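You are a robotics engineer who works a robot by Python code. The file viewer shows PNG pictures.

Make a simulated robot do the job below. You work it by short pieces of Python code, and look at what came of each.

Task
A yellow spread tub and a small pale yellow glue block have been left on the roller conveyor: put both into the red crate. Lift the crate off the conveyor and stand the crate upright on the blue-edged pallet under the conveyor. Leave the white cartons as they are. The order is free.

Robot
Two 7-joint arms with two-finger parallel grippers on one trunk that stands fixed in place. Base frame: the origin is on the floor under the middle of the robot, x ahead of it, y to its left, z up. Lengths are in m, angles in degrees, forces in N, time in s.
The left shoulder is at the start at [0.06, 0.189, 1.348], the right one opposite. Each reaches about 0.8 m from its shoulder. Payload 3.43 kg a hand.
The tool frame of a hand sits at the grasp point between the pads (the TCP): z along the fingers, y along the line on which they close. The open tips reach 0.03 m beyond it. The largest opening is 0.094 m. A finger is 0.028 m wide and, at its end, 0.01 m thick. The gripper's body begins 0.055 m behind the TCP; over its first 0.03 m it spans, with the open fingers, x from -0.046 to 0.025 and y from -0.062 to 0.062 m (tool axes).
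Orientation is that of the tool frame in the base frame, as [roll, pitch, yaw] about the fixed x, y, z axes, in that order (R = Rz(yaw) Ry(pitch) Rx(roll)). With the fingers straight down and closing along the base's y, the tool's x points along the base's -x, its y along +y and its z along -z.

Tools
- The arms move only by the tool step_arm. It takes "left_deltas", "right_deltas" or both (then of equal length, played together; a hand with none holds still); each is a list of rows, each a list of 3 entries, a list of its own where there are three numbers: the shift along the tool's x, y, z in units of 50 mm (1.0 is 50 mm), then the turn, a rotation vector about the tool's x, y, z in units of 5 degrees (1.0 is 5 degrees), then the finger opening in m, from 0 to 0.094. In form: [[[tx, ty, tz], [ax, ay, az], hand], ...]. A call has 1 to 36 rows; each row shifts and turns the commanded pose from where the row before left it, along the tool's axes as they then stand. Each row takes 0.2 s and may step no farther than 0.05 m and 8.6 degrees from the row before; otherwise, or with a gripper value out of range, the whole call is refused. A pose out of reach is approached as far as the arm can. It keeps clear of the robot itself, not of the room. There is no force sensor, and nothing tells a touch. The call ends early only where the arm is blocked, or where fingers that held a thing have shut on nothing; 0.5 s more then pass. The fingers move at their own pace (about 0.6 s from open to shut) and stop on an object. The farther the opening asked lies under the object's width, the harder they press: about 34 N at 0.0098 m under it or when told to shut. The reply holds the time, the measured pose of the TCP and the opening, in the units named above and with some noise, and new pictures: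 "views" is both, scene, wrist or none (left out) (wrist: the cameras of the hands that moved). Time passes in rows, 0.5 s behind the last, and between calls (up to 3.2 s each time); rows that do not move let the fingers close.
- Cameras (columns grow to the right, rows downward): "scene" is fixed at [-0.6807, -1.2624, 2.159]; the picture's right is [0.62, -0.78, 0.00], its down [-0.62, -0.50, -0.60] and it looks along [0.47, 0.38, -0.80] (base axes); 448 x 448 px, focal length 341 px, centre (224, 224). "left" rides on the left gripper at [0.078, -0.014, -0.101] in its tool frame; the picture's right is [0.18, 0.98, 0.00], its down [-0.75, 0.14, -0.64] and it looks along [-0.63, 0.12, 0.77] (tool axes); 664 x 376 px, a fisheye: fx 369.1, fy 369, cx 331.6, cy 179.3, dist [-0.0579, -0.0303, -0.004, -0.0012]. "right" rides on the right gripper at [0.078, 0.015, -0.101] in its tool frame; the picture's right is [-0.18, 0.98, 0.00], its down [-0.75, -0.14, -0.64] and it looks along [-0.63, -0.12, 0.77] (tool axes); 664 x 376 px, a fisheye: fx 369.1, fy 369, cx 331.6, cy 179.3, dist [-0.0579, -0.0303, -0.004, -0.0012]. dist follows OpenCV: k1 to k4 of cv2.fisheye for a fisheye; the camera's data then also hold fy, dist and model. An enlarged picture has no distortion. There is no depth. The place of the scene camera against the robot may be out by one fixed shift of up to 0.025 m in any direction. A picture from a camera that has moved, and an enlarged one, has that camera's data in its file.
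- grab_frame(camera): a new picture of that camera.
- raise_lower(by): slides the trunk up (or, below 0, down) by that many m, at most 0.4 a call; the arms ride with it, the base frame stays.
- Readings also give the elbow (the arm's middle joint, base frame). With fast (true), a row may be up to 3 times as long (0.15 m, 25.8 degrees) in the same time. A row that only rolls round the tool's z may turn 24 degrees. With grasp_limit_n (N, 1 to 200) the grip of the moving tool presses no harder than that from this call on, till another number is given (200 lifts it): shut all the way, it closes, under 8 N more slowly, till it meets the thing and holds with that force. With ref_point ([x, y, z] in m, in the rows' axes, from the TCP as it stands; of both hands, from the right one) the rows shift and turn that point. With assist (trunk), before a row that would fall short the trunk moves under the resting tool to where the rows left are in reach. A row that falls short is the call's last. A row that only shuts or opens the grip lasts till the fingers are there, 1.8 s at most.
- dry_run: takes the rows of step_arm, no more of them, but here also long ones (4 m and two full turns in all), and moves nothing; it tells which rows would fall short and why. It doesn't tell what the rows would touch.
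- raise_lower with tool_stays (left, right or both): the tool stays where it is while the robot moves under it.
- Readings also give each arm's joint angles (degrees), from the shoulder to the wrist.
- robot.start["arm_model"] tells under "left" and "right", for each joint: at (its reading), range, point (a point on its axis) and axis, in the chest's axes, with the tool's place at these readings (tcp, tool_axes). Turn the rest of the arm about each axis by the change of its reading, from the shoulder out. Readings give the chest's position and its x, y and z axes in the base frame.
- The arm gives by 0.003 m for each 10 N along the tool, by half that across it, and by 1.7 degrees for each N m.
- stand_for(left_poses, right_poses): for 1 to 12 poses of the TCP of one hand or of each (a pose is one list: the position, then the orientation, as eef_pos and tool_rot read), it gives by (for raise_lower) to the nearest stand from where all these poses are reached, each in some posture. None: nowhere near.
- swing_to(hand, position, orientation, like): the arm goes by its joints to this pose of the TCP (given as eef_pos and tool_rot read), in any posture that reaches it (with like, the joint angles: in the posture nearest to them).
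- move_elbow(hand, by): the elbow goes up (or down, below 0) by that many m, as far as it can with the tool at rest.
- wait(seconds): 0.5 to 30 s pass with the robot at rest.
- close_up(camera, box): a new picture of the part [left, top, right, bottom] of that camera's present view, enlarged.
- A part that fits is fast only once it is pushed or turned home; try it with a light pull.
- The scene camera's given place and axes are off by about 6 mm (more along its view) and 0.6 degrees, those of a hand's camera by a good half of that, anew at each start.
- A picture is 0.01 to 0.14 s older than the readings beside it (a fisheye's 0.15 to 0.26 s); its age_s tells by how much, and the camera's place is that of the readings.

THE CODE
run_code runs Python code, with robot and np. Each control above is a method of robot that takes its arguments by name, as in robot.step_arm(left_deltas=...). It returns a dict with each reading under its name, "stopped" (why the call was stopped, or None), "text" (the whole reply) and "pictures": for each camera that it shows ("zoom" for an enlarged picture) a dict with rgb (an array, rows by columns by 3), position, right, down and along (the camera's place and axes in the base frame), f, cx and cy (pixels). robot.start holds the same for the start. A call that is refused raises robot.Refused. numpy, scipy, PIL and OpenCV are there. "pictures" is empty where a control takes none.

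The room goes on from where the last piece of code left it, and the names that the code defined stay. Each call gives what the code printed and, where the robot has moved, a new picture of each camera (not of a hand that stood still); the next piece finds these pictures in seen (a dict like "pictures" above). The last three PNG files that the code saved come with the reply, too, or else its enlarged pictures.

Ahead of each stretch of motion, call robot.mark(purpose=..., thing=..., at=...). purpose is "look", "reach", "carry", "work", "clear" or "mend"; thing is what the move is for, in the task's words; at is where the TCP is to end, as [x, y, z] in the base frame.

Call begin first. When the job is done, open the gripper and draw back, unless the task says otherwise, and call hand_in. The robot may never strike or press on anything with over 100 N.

Request:
begin()

```text
The code runs in /workdir/runs/start0.
time_s: 0.0
left_eef_pos: [0.3474, -0.0396, 1.2579]
left_tool_rot: [179.9, -0.1, -179.9]
left_finger_gap: 0.094
left_joint angles: [-38.5, 20.4, 2.6, 111.4, 0.0, 45.6, 38.5]
left_elbow: [0.1758, 0.0976, 1.6272]
right_eef_pos: [0.2715, -0.3145, 1.2906]
right_tool_rot: [179.9, 0.0, 179.9]
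right_finger_gap: 0.094
right_joint angles: [30.4, -1.9, 1.6, 135.6, 0.0, 44.7, -30.4]
right_elbow: [0.0839, -0.2038, 1.6659]
trunk travel left (down, up): [-0.92, 0.07]
chest position: [0.001, -0.0005, 1.347]
chest axes: [[1.0, 0.0, -0.0007], [0.0, 1.0, 0.0009], [0.0007, -0.0009, 1.0]]
at 0 s; pictures: scene, right, left
```

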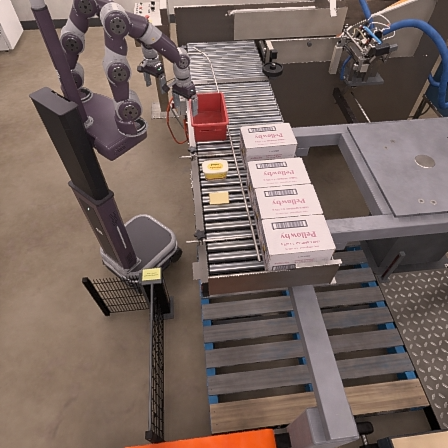

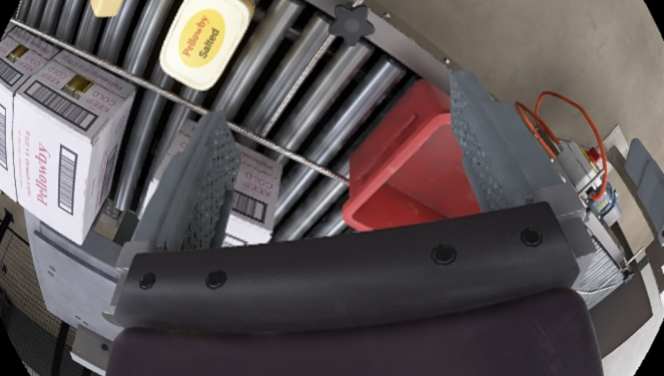

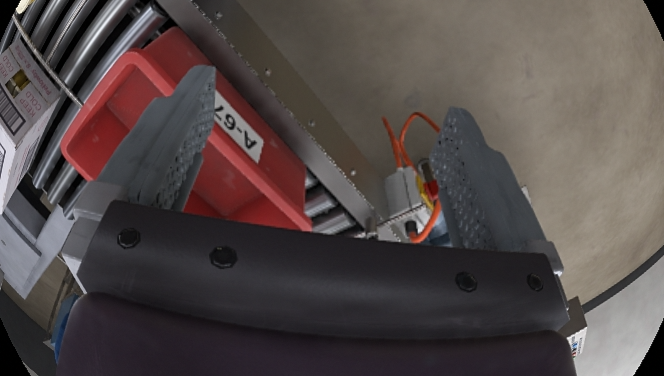

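```python
import json
print({k:(v if k not in('pictures',) else None) for k,v in robot.start.items()})
for k,p in robot.start['pictures'].items():
    print(k,{a:b for a,b in p.items() if a!='rgb'})
from PIL import Image
def save(p,name):
    Image.fromarray(p['rgb']).save(name)
Z={}
for n,b in dict(a=[150,60,300,210],b=[170,140,270,240],c=[180,230,400,448]).items():
    r=robot.close_up(camera='scene',box=b)
    Z[n]=r['pictures']['zoom']
    print({a:b for a,b in Z[n].items() if a!='rgb'},Z[n]['rgb'].shape)
    save(Z[n],n+'.png')
```

```text
{'stopped': None, 'text': 'time_s: 0.0\nleft_eef_pos: [0.3474, -0.0396, 1.2579]\nleft_tool_rot: [179.9, -0.1, -179.9]\nleft_finger_gap: 0.094\nleft_joint angles: [-38.5, 20.4, 2.6, 111.4, 0.0, 45.6, 38.5]\nleft_elbow: [0.1758, 0.0976, 1.6272]\nright_eef_pos: [0.2715, -0.3145, 1.2906]\nright_tool_rot: [179.9, 0.0, 179.9]\nright_finger_gap: 0.094\nright_joint angles: [30.4, -1.9, 1.6, 135.6, 0.0, 44.7, -30.4]\nright_elbow: [0.0839, -0.2038, 1.6659]\ntrunk travel left (down, up): [-0.92, 0.07]\nchest position: [0.001, -0.0005, 1.347]\nchest axes: [[1.0, 0.0, -0.0007], [0.0, 1.0, 0.0009], [0.0007, -0.0009, 1.0]]', 'time_s': 0.0, 'left_eef_pos': [0.3474, -0.0396, 1.2579], 'left_tool_rot': [179.9, -0.1, -179.9], 'left_finger_gap': 0.094, 'left_joint angles': [-38.5, 20.4, 2.6, 111.4, 0.0, 45.6, 38.5], 'left_elbow': [0.1758, 0.0976, 1.6272], 'right_eef_pos': [0.2715, -0.3145, 1.2906], 'right_tool_rot': [179.9, 0.0, 179.9], 'right_finger_gap': 0.094, 'right_joint angles': [30.4, -1.9, 1.6, 135.6, 0.0, 44.7, -30.4], 'right_elbow': [0.0839, -0.2038, 1.6659], 'trunk travel left (down, up)': [-0.92, 0.07], 'chest position': [0.001, -0.0005, 1.347], 'chest axes': [[1.0, 0.0, -0.0007], [0.0, 1.0, 0.0009], [0.0007, -0.0009, 1.0]], 'pictures': None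, 'arm_model': {'left': {'at': [-38.46, 20.36, 2.59, 111.43, 0.0, 45.63, 38.46], 'range': [[-129.0, 129.0], [-18.0, 155.0], [-26.0, 95.0], [2.0, 147.0], [-164.0, 164.0], [-115.0, 55.0], [-172.0, 172.0]], 'point': [[0.0591, 0.1899, -0.0997], [0.059, 0.19, 0.0003], [0.1021, 0.1558, 0.1492], [0.1755, 0.0976, 0.282], [0.243, 0.044, 0.2463], [0.346, -0.0379, 0.1178], [0.3461, -0.038, 0.0478]], 'axis': [[-0.0007, 0.0009, 1.0], [0.6219, 0.7831, -0.0002], [0.6219, 0.7831, -0.0002], [0.6219, 0.7831, -0.0002], [-0.5602, 0.4452, 0.6986], [0.622, 0.783, -0.0002], [-0.0007, 0.0008, 1.0]], 'slides': [False, False, False, False, False, False, False], 'tcp': [0.3462, -0.0381, -0.0872], 'tool_axes': [[-1.0, 0.0, -0.0007], [0.0, 1.0, -0.0008], [0.0007, -0.0008, -1.0]]}, 'right': {'at': [30.41, -1.93, 1.64, 135.57, 0.0, 44.72, -30.42], 'range': [[-129.0, 129.0], [-18.0, 155.0], [-26.0, 95.0], [2.0, 147.0], [-164.0, 164.0], [-115.0, 55.0], [-172.0, 172.0]], 'point': [[0.0591, -0.1877, -0.0994], [0.059, -0.1876, 0.0006], [0.0543, -0.1848, 0.1593], [0.0834, -0.2018, 0.3182], [0.1572, -0.2451, 0.2812], [0.2689, -0.3107, 0.1507], [0.2689, -0.3108, 0.0807]], 'axis': [[0.0007, -0.0009, -1.0], [0.5062, 0.8624, -0.0004], [0.5062, 0.8624, -0.0004], [0.5062, 0.8624, -0.0004], [0.6073, -0.3568, -0.7098], [0.5063, 0.8624, -0.0004], [0.0007, -0.0008, -1.0]], 'slides': [False, False, False, False, False, False, False], 'tcp': [0.269, -0.3109, -0.0543], 'tool_axes': [[-1.0, 0.0, -0.0007], [0.0, 1.0, -0.0008], [0.0007, -0.0008, -1.0]]}}}
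scene {'position': array([-0.6807, -1.2624,  2.159 ]), 'right': array([ 0.6223, -0.7827,  0.    ]), 'down': array([-0.6244, -0.4964, -0.6031]), 'along': array([ 0.472 ,  0.3753, -0.7977]), 'f': 341.3, 'cx': 224.0, 'cy': 224.0, 'age_s': 0.11}
right {'position': array([ 0.1934, -0.2974,  1.3917]), 'right': array([0.1851, 0.9827, 0.0021]), 'down': array([ 0.7529, -0.1431,  0.6424]), 'along': array([ 0.6317, -0.1173, -0.7664]), 'f': 369.1, 'cx': 331.6, 'cy': 179.3, 'fy': 369.0, 'dist': array([-0.0579, -0.0303, -0.004 , -0.0012]), 'model': 'fisheye', 'age_s': 0.233}
left {'position': array([ 0.2719, -0.0537,  1.3598]), 'right': array([-0.1837,  0.983 ,  0.0015]), 'down': array([0.7534, 0.1398, 0.6426]), 'along': array([ 0.6314,  0.1191, -0.7663]), 'f': 369.1, 'cx': 331.6, 'cy': 179.3, 'fy': 369.0, 'dist': array([-0.0579, -0.0303, -0.004 , -0.0012]), 'model': 'fisheye', 'age_s': 0.164}
{'position': array([-0.6807, -1.2624,  2.159 ]), 'right': array([ 0.6223, -0.7827,  0.    ]), 'down': array([-0.6244, -0.4964, -0.6031]), 'along': array([ 0.472 ,  0.3753, -0.7977]), 'f': 1019.2, 'cx': 221.0, 'cy': 489.8, 'age_s': 0.11} (448, 448, 3)
{'position': array([-0.6807, -1.2624,  2.159 ]), 'right': array([ 0.6223, -0.7827,  0.    ]), 'down': array([-0.6244, -0.4964, -0.6031]), 'along': array([ 0.472 ,  0.3753, -0.7977]), 'f': 1528.8, 'cx': 241.9, 'cy': 376.3, 'age_s': 0.11} (448, 448, 3)
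{'position': array([-0.6807, -1.2624,  2.159 ]), 'right': array([ 0.6223, -0.7827,  0.    ]), 'down': array([-0.6244, -0.4964, -0.6031]), 'along': array([ 0.472 ,  0.3753, -0.7977]), 'f': 694.9, 'cx': 89.6, 'cy': -8.1, 'age_s': 0.11} (448, 448, 3)
at 0 s; pictures: a.png, b.png, c.png
```

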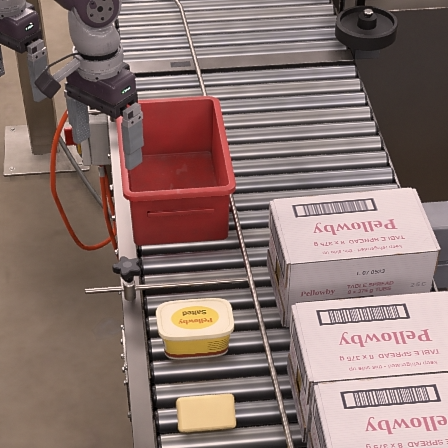

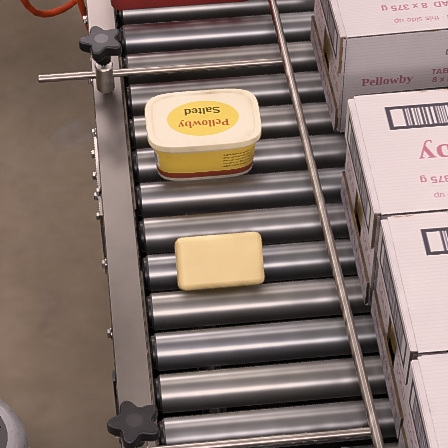

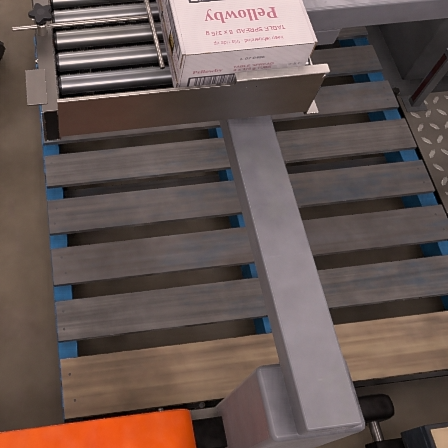

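```python
import cv2
from scipy.spatial.transform import Rotation as Rot
np.set_printoptions(precision=4,suppress=True,linewidth=160)
def ray(p,u,v):
    if p.get('model')=='fisheye':
        K=np.array([[p['f'],0,p['cx']],[0,p['fy'],p['cy']],[0,0,1.]])
        x,y=cv2.fisheye.undistortPoints(np.array([[[u,v]]],float),K,np.array(p['dist'],float))[0,0]
    else:
        x=(u-p['cx'])/p['f']; y=(v-p['cy'])/p.get('fy',p['f'])
    d=x*np.array(p['right'])+y*np.array(p['down'])+np.array(p['along'])
    return np.array(p['position']),d/np.linalg.norm(d)
def proj(p,X):
    d=np.array(X,float)-np.array(p['position'])
    c=np.array([d@p['right'],d@p['down'],d@p['along']])
    if p.get('model')=='fisheye':
        r=np.hypot(c[0],c[1]); th=np.arctan2(r,c[2]); k=p['dist']
        td=th*(1+k[0]*th**2+k[1]*th**4+k[2]*th**6+k[3]*th**8)
        return np.array([p['cx']+p['f']*td*c[0]/r,p['cy']+p['fy']*td*c[1]/r])
    return np.array([p['cx']+p['f']*c[0]/c[2],p['cy']+p.get('fy',p['f'])*c[1]/c[2]])
def onz(p,u,v,z):
    o,d=ray(p,u,v); return o+d*(z-o[2])/d[2]
def tri(*obs):
    A=np.zeros((3,3));b=np.zeros(3);rs=[]
    for p,u,v in obs:
        o,d=ray(p,u,v);M=np.eye(3)-np.outer(d,d);A+=M;b+=M@o;rs.append((o,M))
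    X=np.linalg.solve(A,b)
    return X,np.array([np.linalg.norm(M@(X-o)) for o,M in rs])
def up(p,name,s=2):
    im=Image.fromarray(p['rgb']); im.resize((im.width*s,im.height*s),Image.LANCZOS).save(name)
S0=robot.start['pictures']
up(S0['right'],'r0.png');up(S0['left'],'l0.png');up(S0['scene'],'s0.png',3)
```

```text
at 0 s; pictures: r0.png, l0.png, s0.png
```

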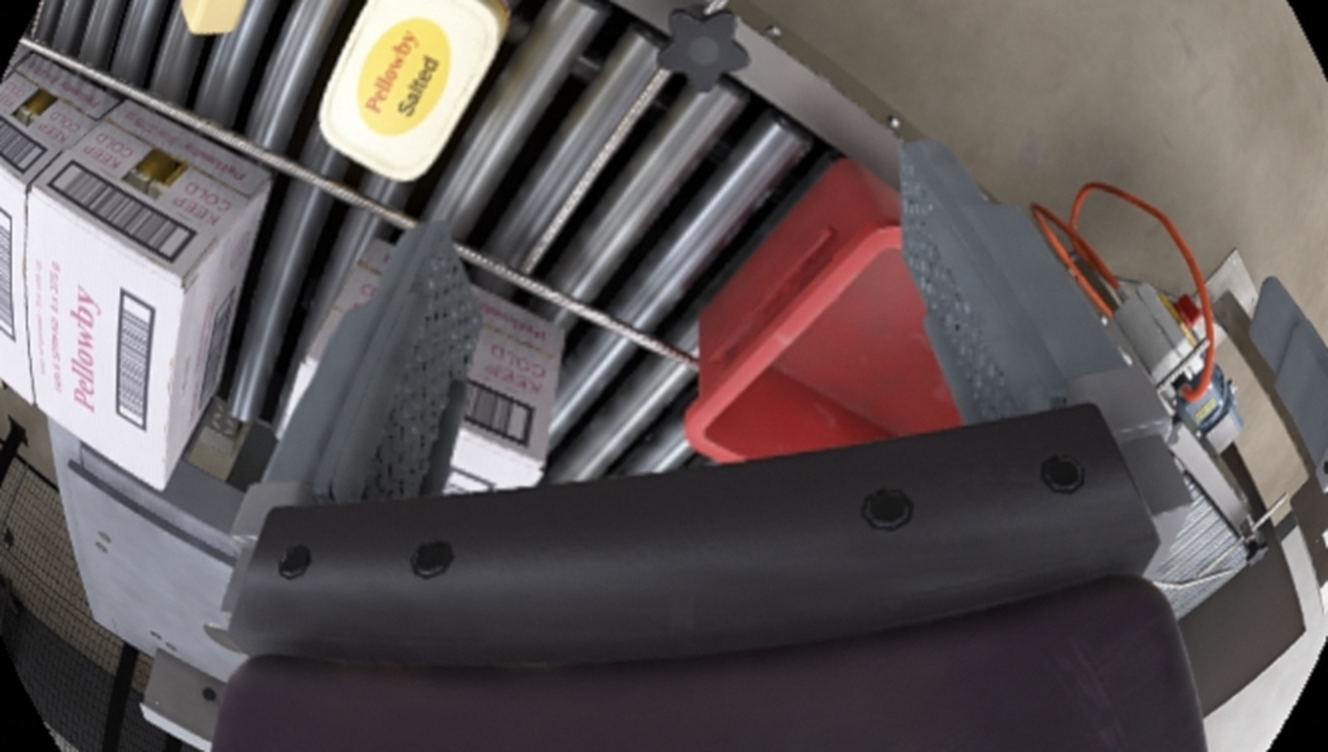

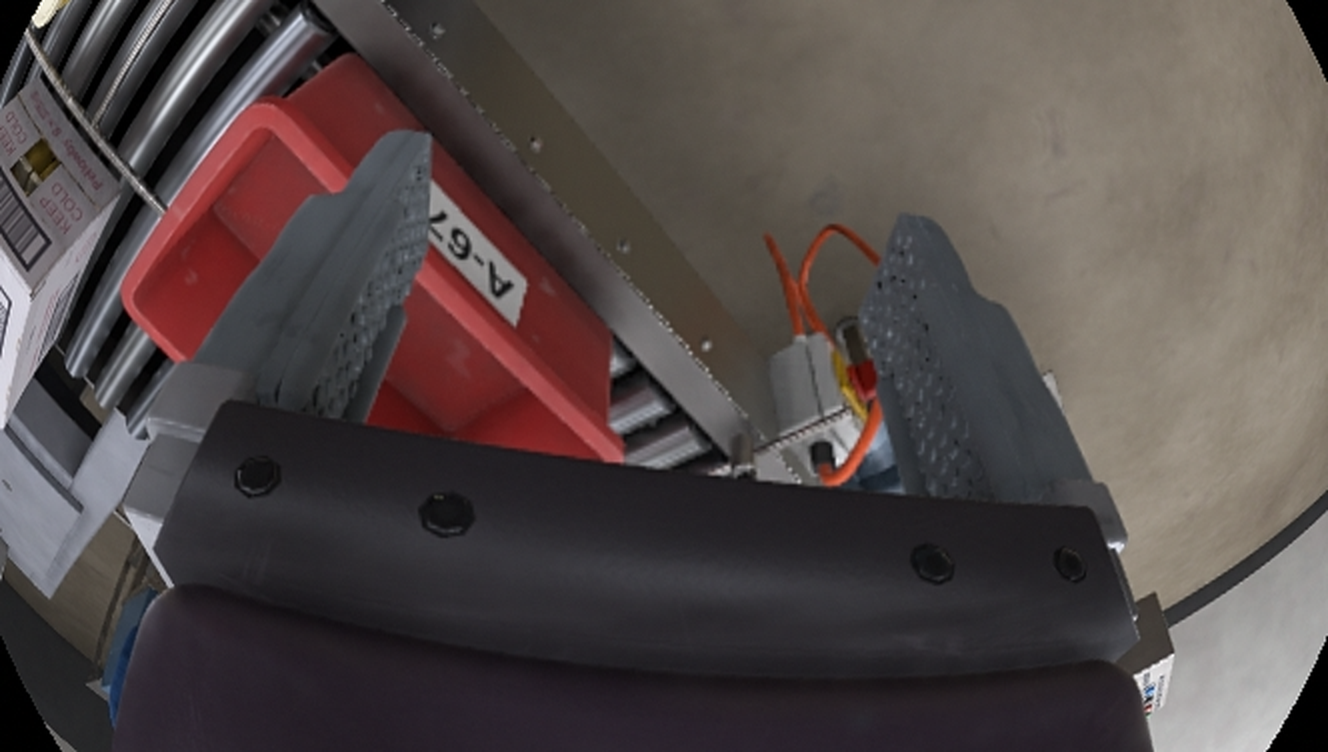

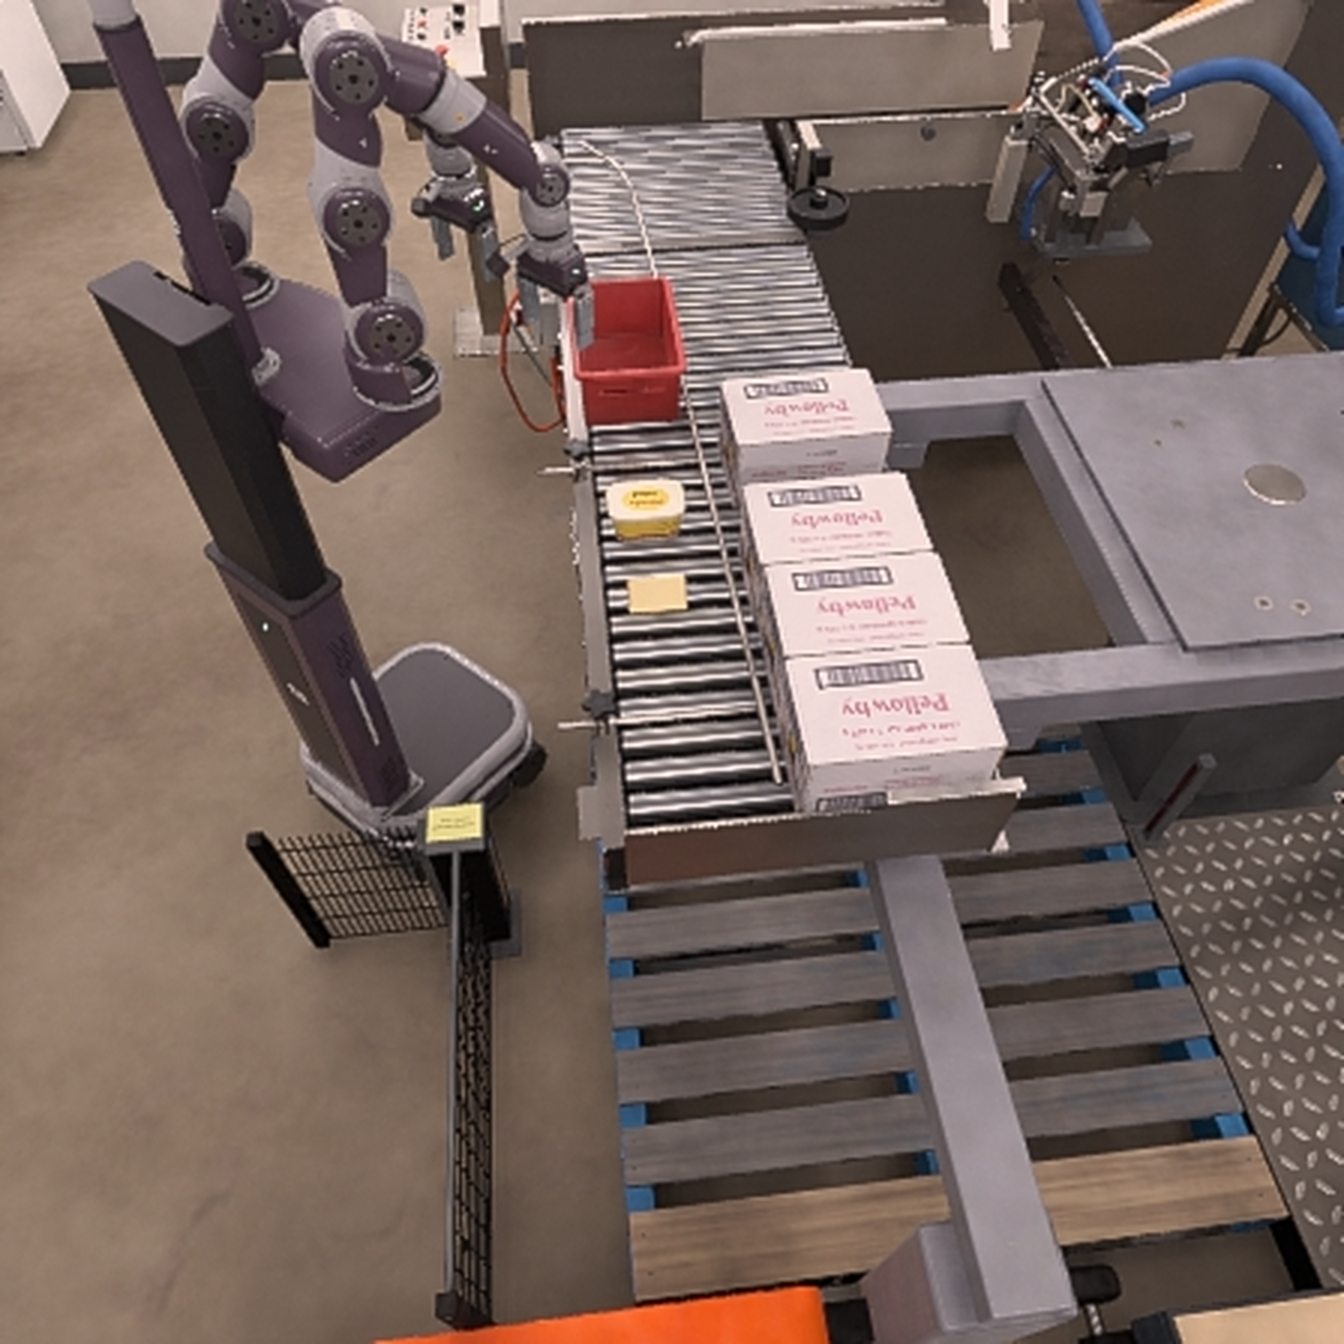

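```python
R0=S0['right'];L0=S0['left'];SC=S0['scene']
print('knob',tri((Z['b'],101,42),(R0,701/2,48/2)))
print('tub label',tri((Z['b'],203,118),(R0,406/2,77/2)))
print('crate rim near-right',tri((Z['a'],233,191),(R0,690/2,432/2),(L0,124/2,295/2)))
print('crate rim near-right hands',tri((R0,690/2,432/2),(L0,124/2,295/2)))
print('crate rim near-left',tri((Z['a'],124,198),(R0,875/2,230/2),(L0,265/2,103/2)))
print('crate bottom near-left',tri((Z['a'],136,243),(R0,843/2,158/2),(L0,352/2,55/2)))
print('rod joint',tri((Z['b'],286,64),(R0,522/2,278/2),(L0,96/2,138/2)))
for n,b in dict(d=[170,80,245,155],e=[180,145,255,220],f=[60,190,260,390]).items():
    r=robot.close_up(camera='scene',box=b)
    Z[n]=r['pictures']['zoom']
    up(Z[n],n+'.png')
```

```text
knob (array([ 0.2973, -0.2908,  0.9909]), array([0.011, 0.011]))
tub label (array([ 0.2741, -0.4603,  0.9913]), array([0.0109, 0.0109]))
crate rim near-right (array([ 0.5178, -0.3451,  1.0601]), array([0.0179, 0.0095, 0.0095]))
crate rim near-right hands (array([ 0.5172, -0.3409,  1.0738]), array([0.0005, 0.0005]))
crate rim near-left (array([ 0.3881, -0.2176,  1.0585]), array([0.0215, 0.0117, 0.0098]))
crate bottom near-left (array([ 0.4033, -0.2151,  0.9439]), array([0.0151, 0.0074, 0.0085]))
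rod joint (array([ 0.4512, -0.4475,  0.9553]), array([0.0226, 0.0075, 0.0152]))
at 0 s; pictures: d.png, e.png, f.png
```

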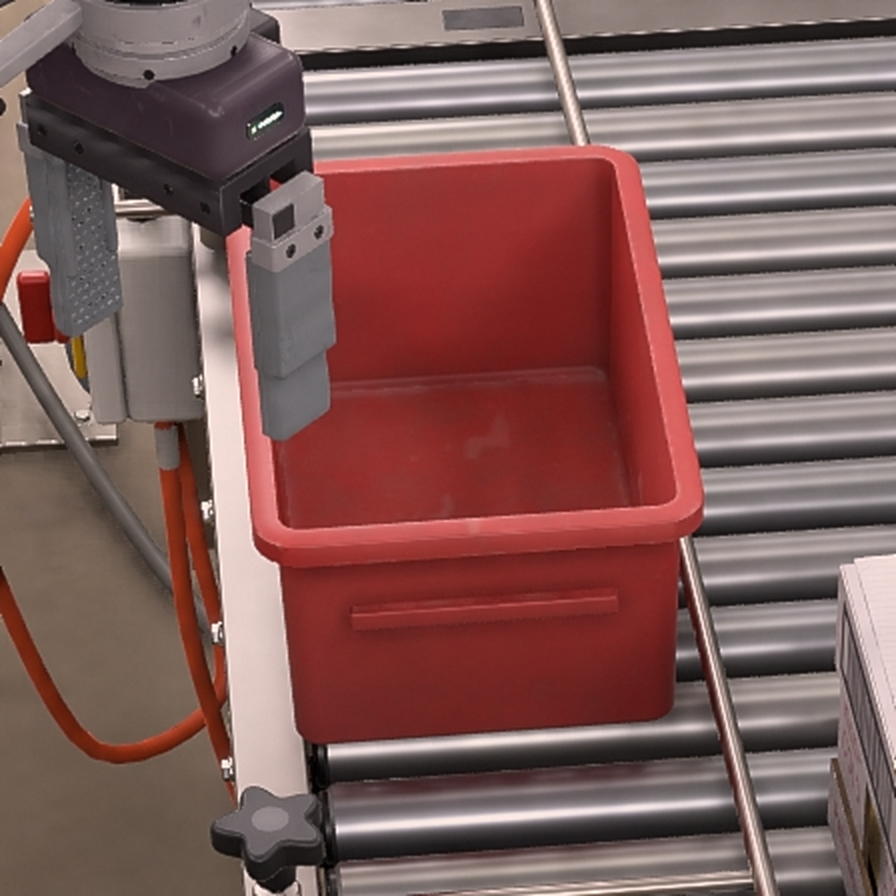

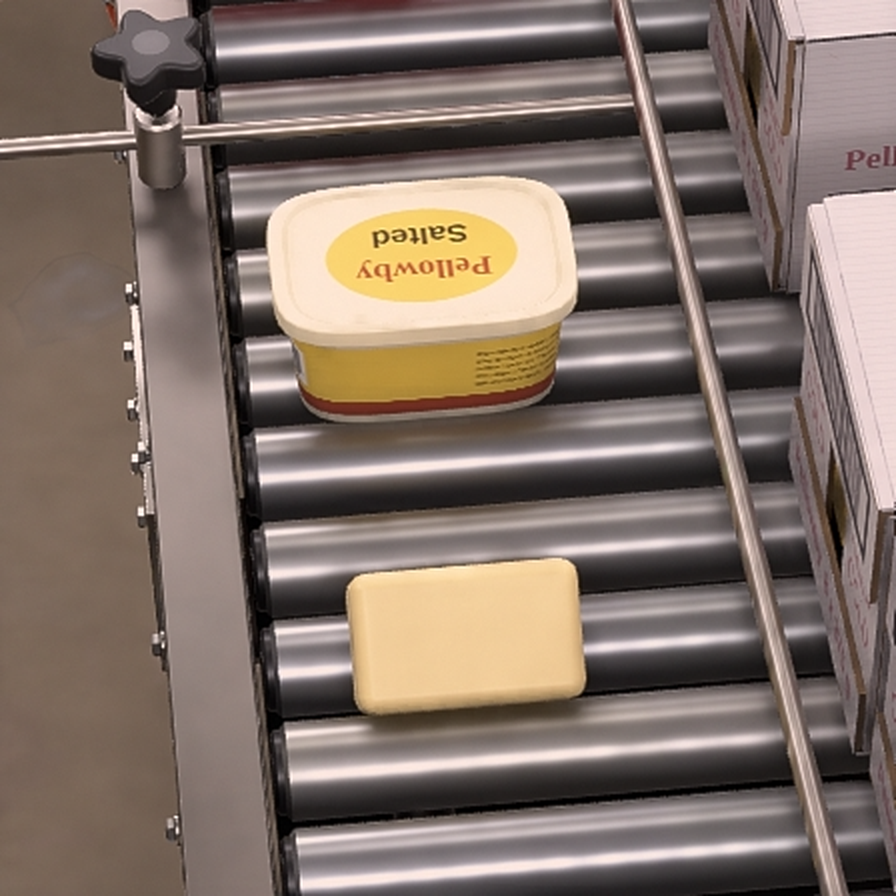

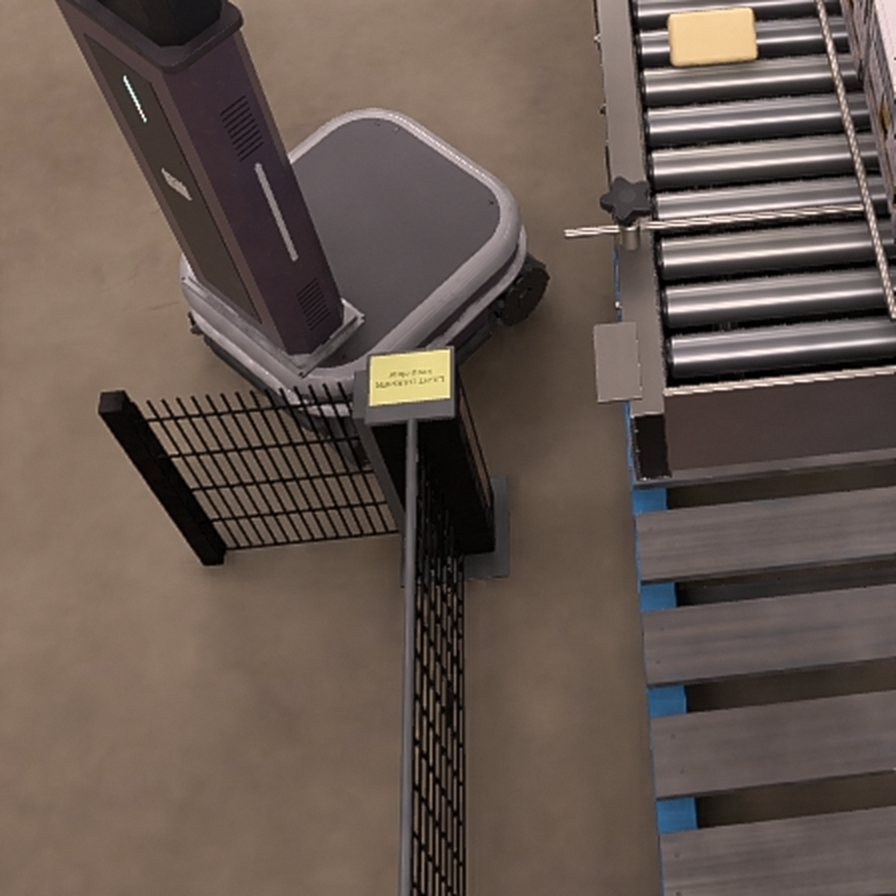

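```python
for n,(c,b) in dict(g=('scene',[130,45,205,120]),h=('right',[60,0,280,130]),i=('right',[310,0,520,240])).items():
    r=robot.close_up(camera=c,box=b)
    Z[n]=r['pictures']['zoom']
    print(n,{a:b for a,b in Z[n].items() if a!='rgb'},Z[n]['rgb'].shape)
    up(Z[n],n+'.png')
print(r['text'])
```

```text
g {'position': array([-0.6807, -1.2624,  2.159 ]), 'right': array([ 0.6223, -0.7827,  0.    ]), 'down': array([-0.6244, -0.4964, -0.6031]), 'along': array([ 0.472 ,  0.3753, -0.7977]), 'f': 2038.4, 'cx': 561.5, 'cy': 1069.2, 'age_s': 0.11} (448, 448, 3)
h {'position': array([ 0.1934, -0.2974,  1.3917]), 'right': array([0.1851, 0.9827, 0.0021]), 'down': array([ 0.7529, -0.1431,  0.6424]), 'along': array([ 0.6317, -0.1173, -0.7664]), 'f': 628.9, 'cx': 753.2, 'cy': 623.1, 'age_s': 0.233} (664, 664, 3)
i {'position': array([ 0.1934, -0.2974,  1.3917]), 'right': array([0.1851, 0.9827, 0.0021]), 'down': array([ 0.7529, -0.1431,  0.6424]), 'along': array([ 0.6317, -0.1173, -0.7664]), 'f': 820.2, 'cx': 90.2, 'cy': 510.6, 'age_s': 0.233} (664, 664, 3)
2.22 times; it has an f, cx and cy of its own
at 0 s; pictures: g.png, h.png, i.png
```

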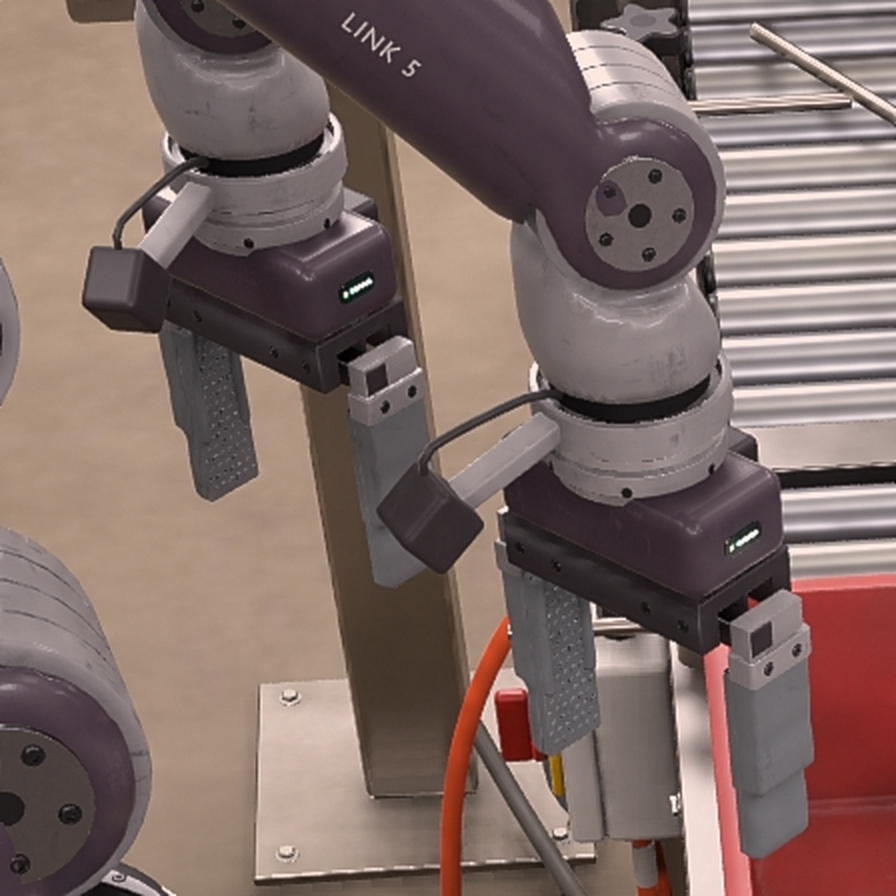

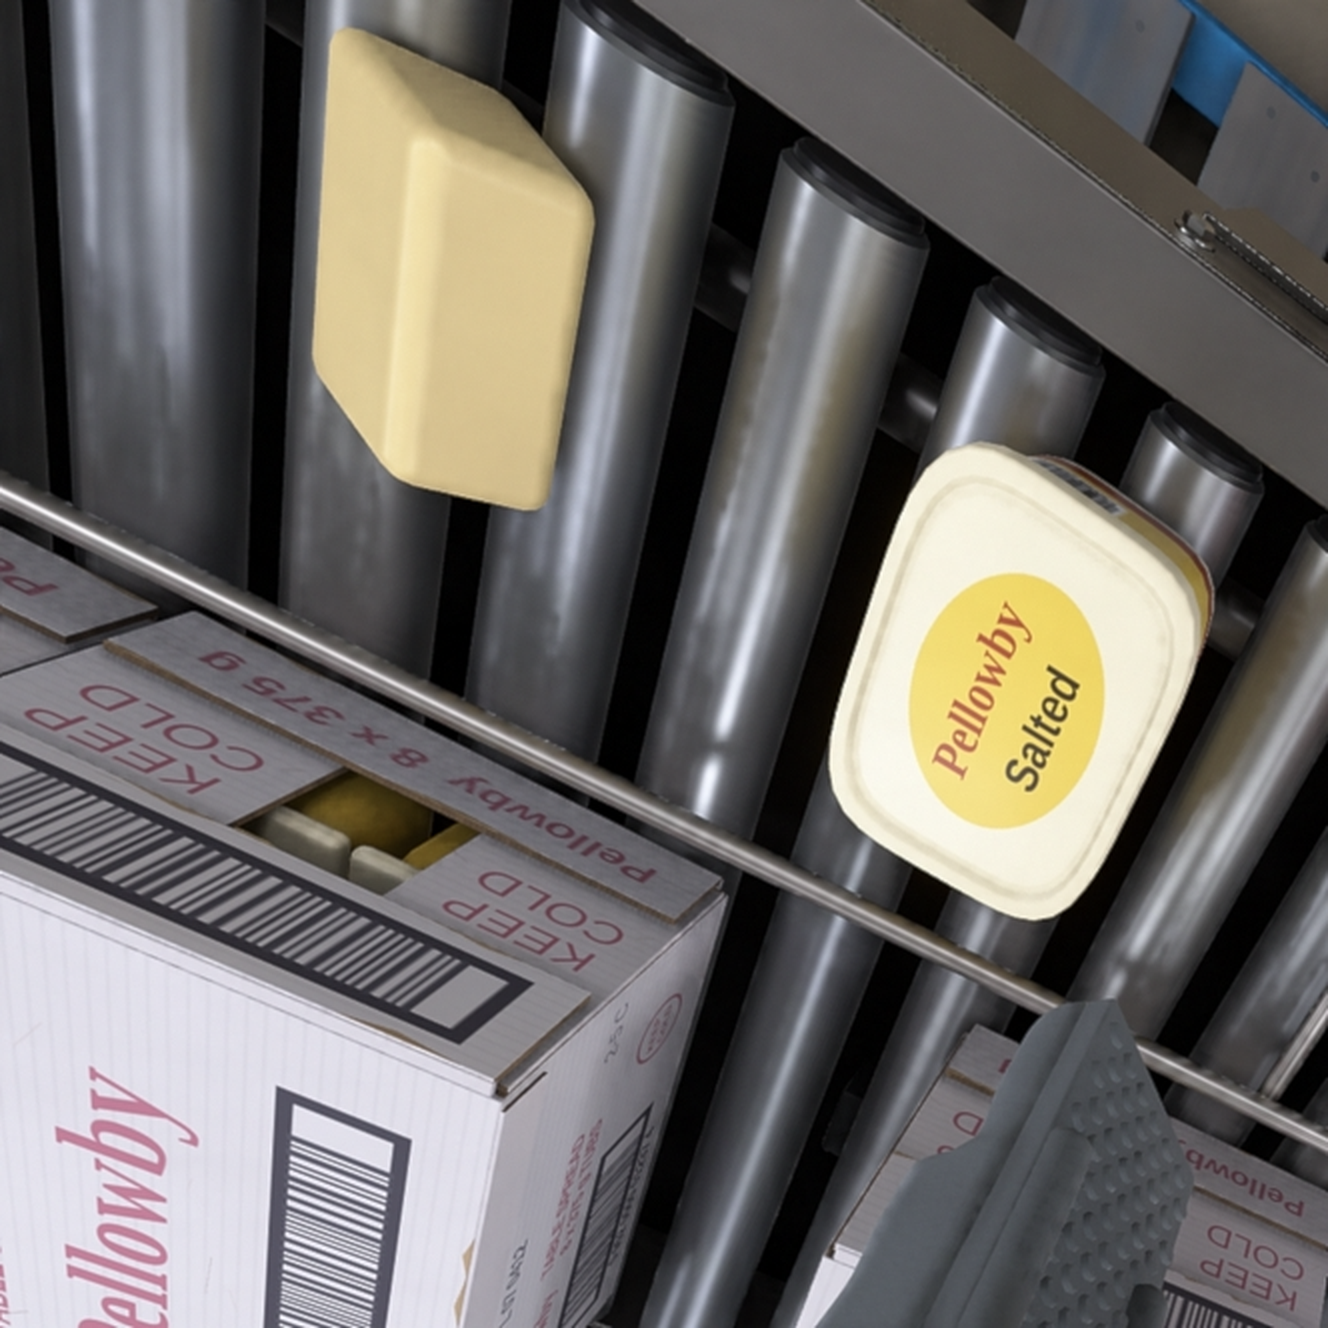

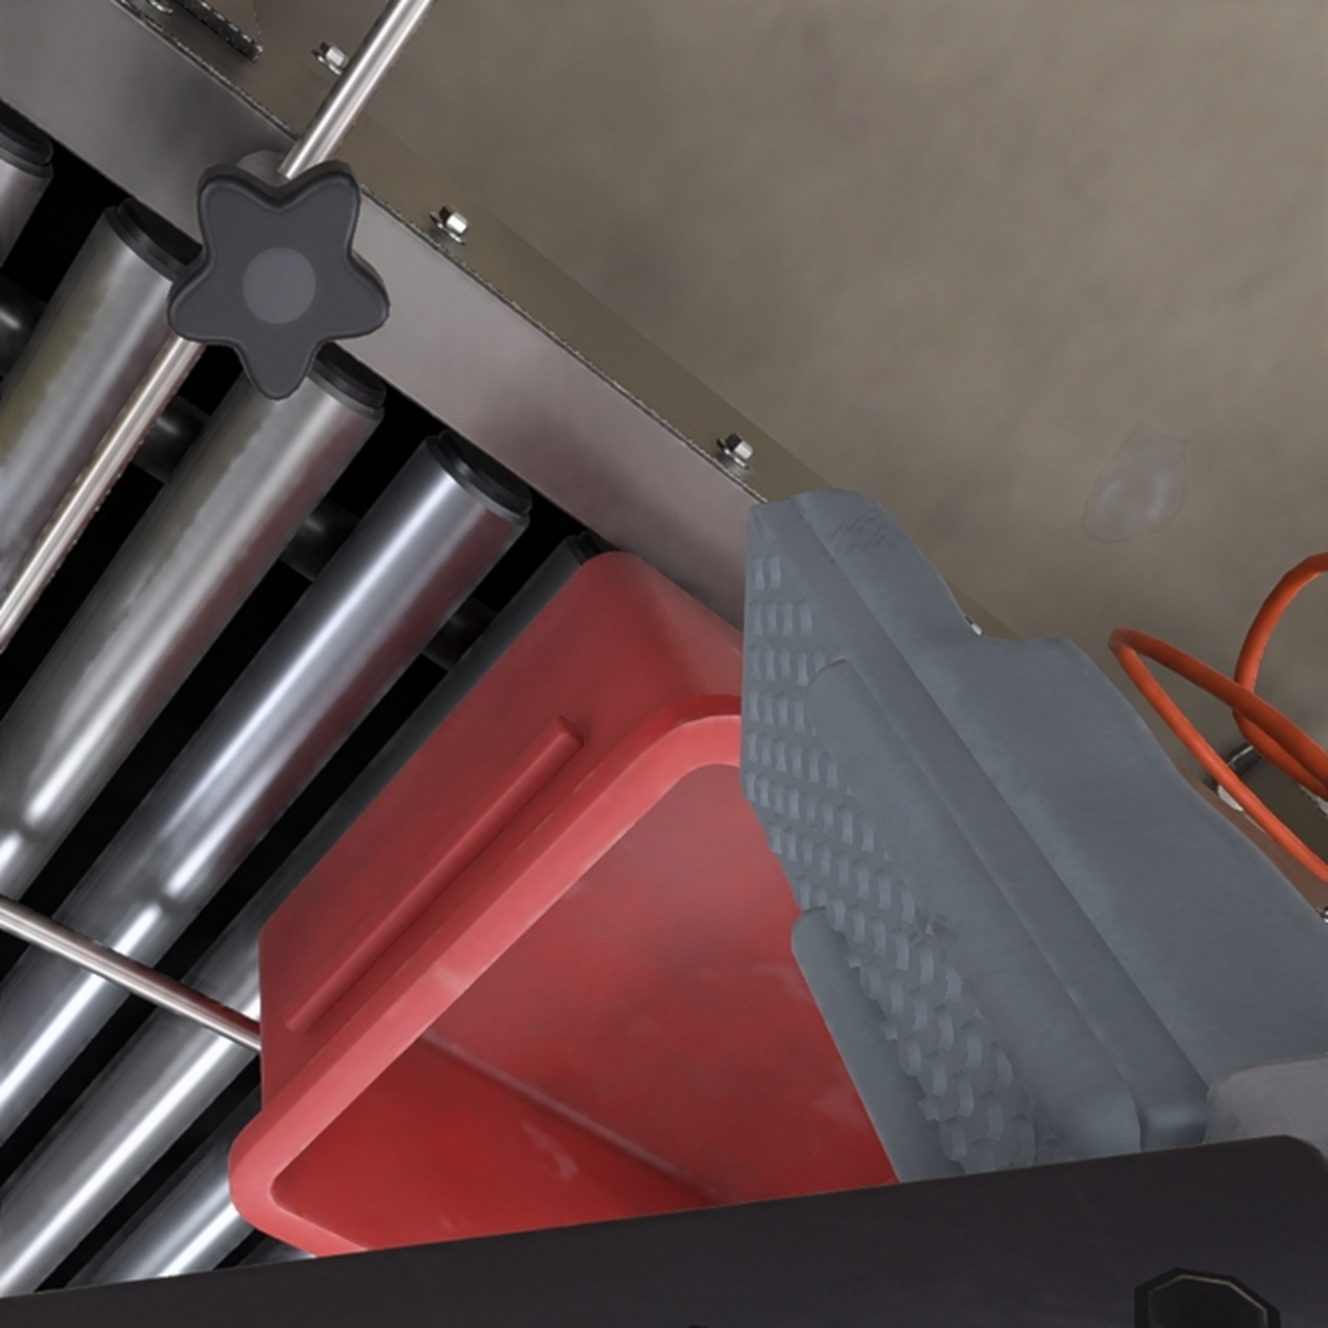

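```python
def zoom(n,c,b,s=2):
    r=robot.close_up(camera=c,box=b)
    Z[n]=r['pictures']['zoom']
    up(Z[n],n+'.png',s)
    return Z[n]
zoom('j','left',[40,0,330,240]);zoom('k','right',[150,0,450,40]);zoom('l','scene',[150,100,225,175])
for n in 'jkl': print(Z[n]['f'],Z[n]['cx'],Z[n]['cy'])
for nm,X in dict(Rn=[.2715,-.3145-.057,1.2906-.03],Rf=[.2715,-.3145+.047,1.2906-.03],Ln=[.3474,-.0396-.057,1.2579-.03],Lf=[.3474,-.0396+.047,1.2579-.03]).items():
    print(nm,2*proj(Z['g'],X))
```

```text
465.5 665.9 481.6
665.6 414.6 670.2
2038.4 442.0 740.7
Rn [838.3791 793.5344]
Rf [630.0321 690.9181]
Ln [455.534  525.0792]
Lf [276.1309 438.548 ]
at 0 s; pictures: j.png, k.png, l.png
```

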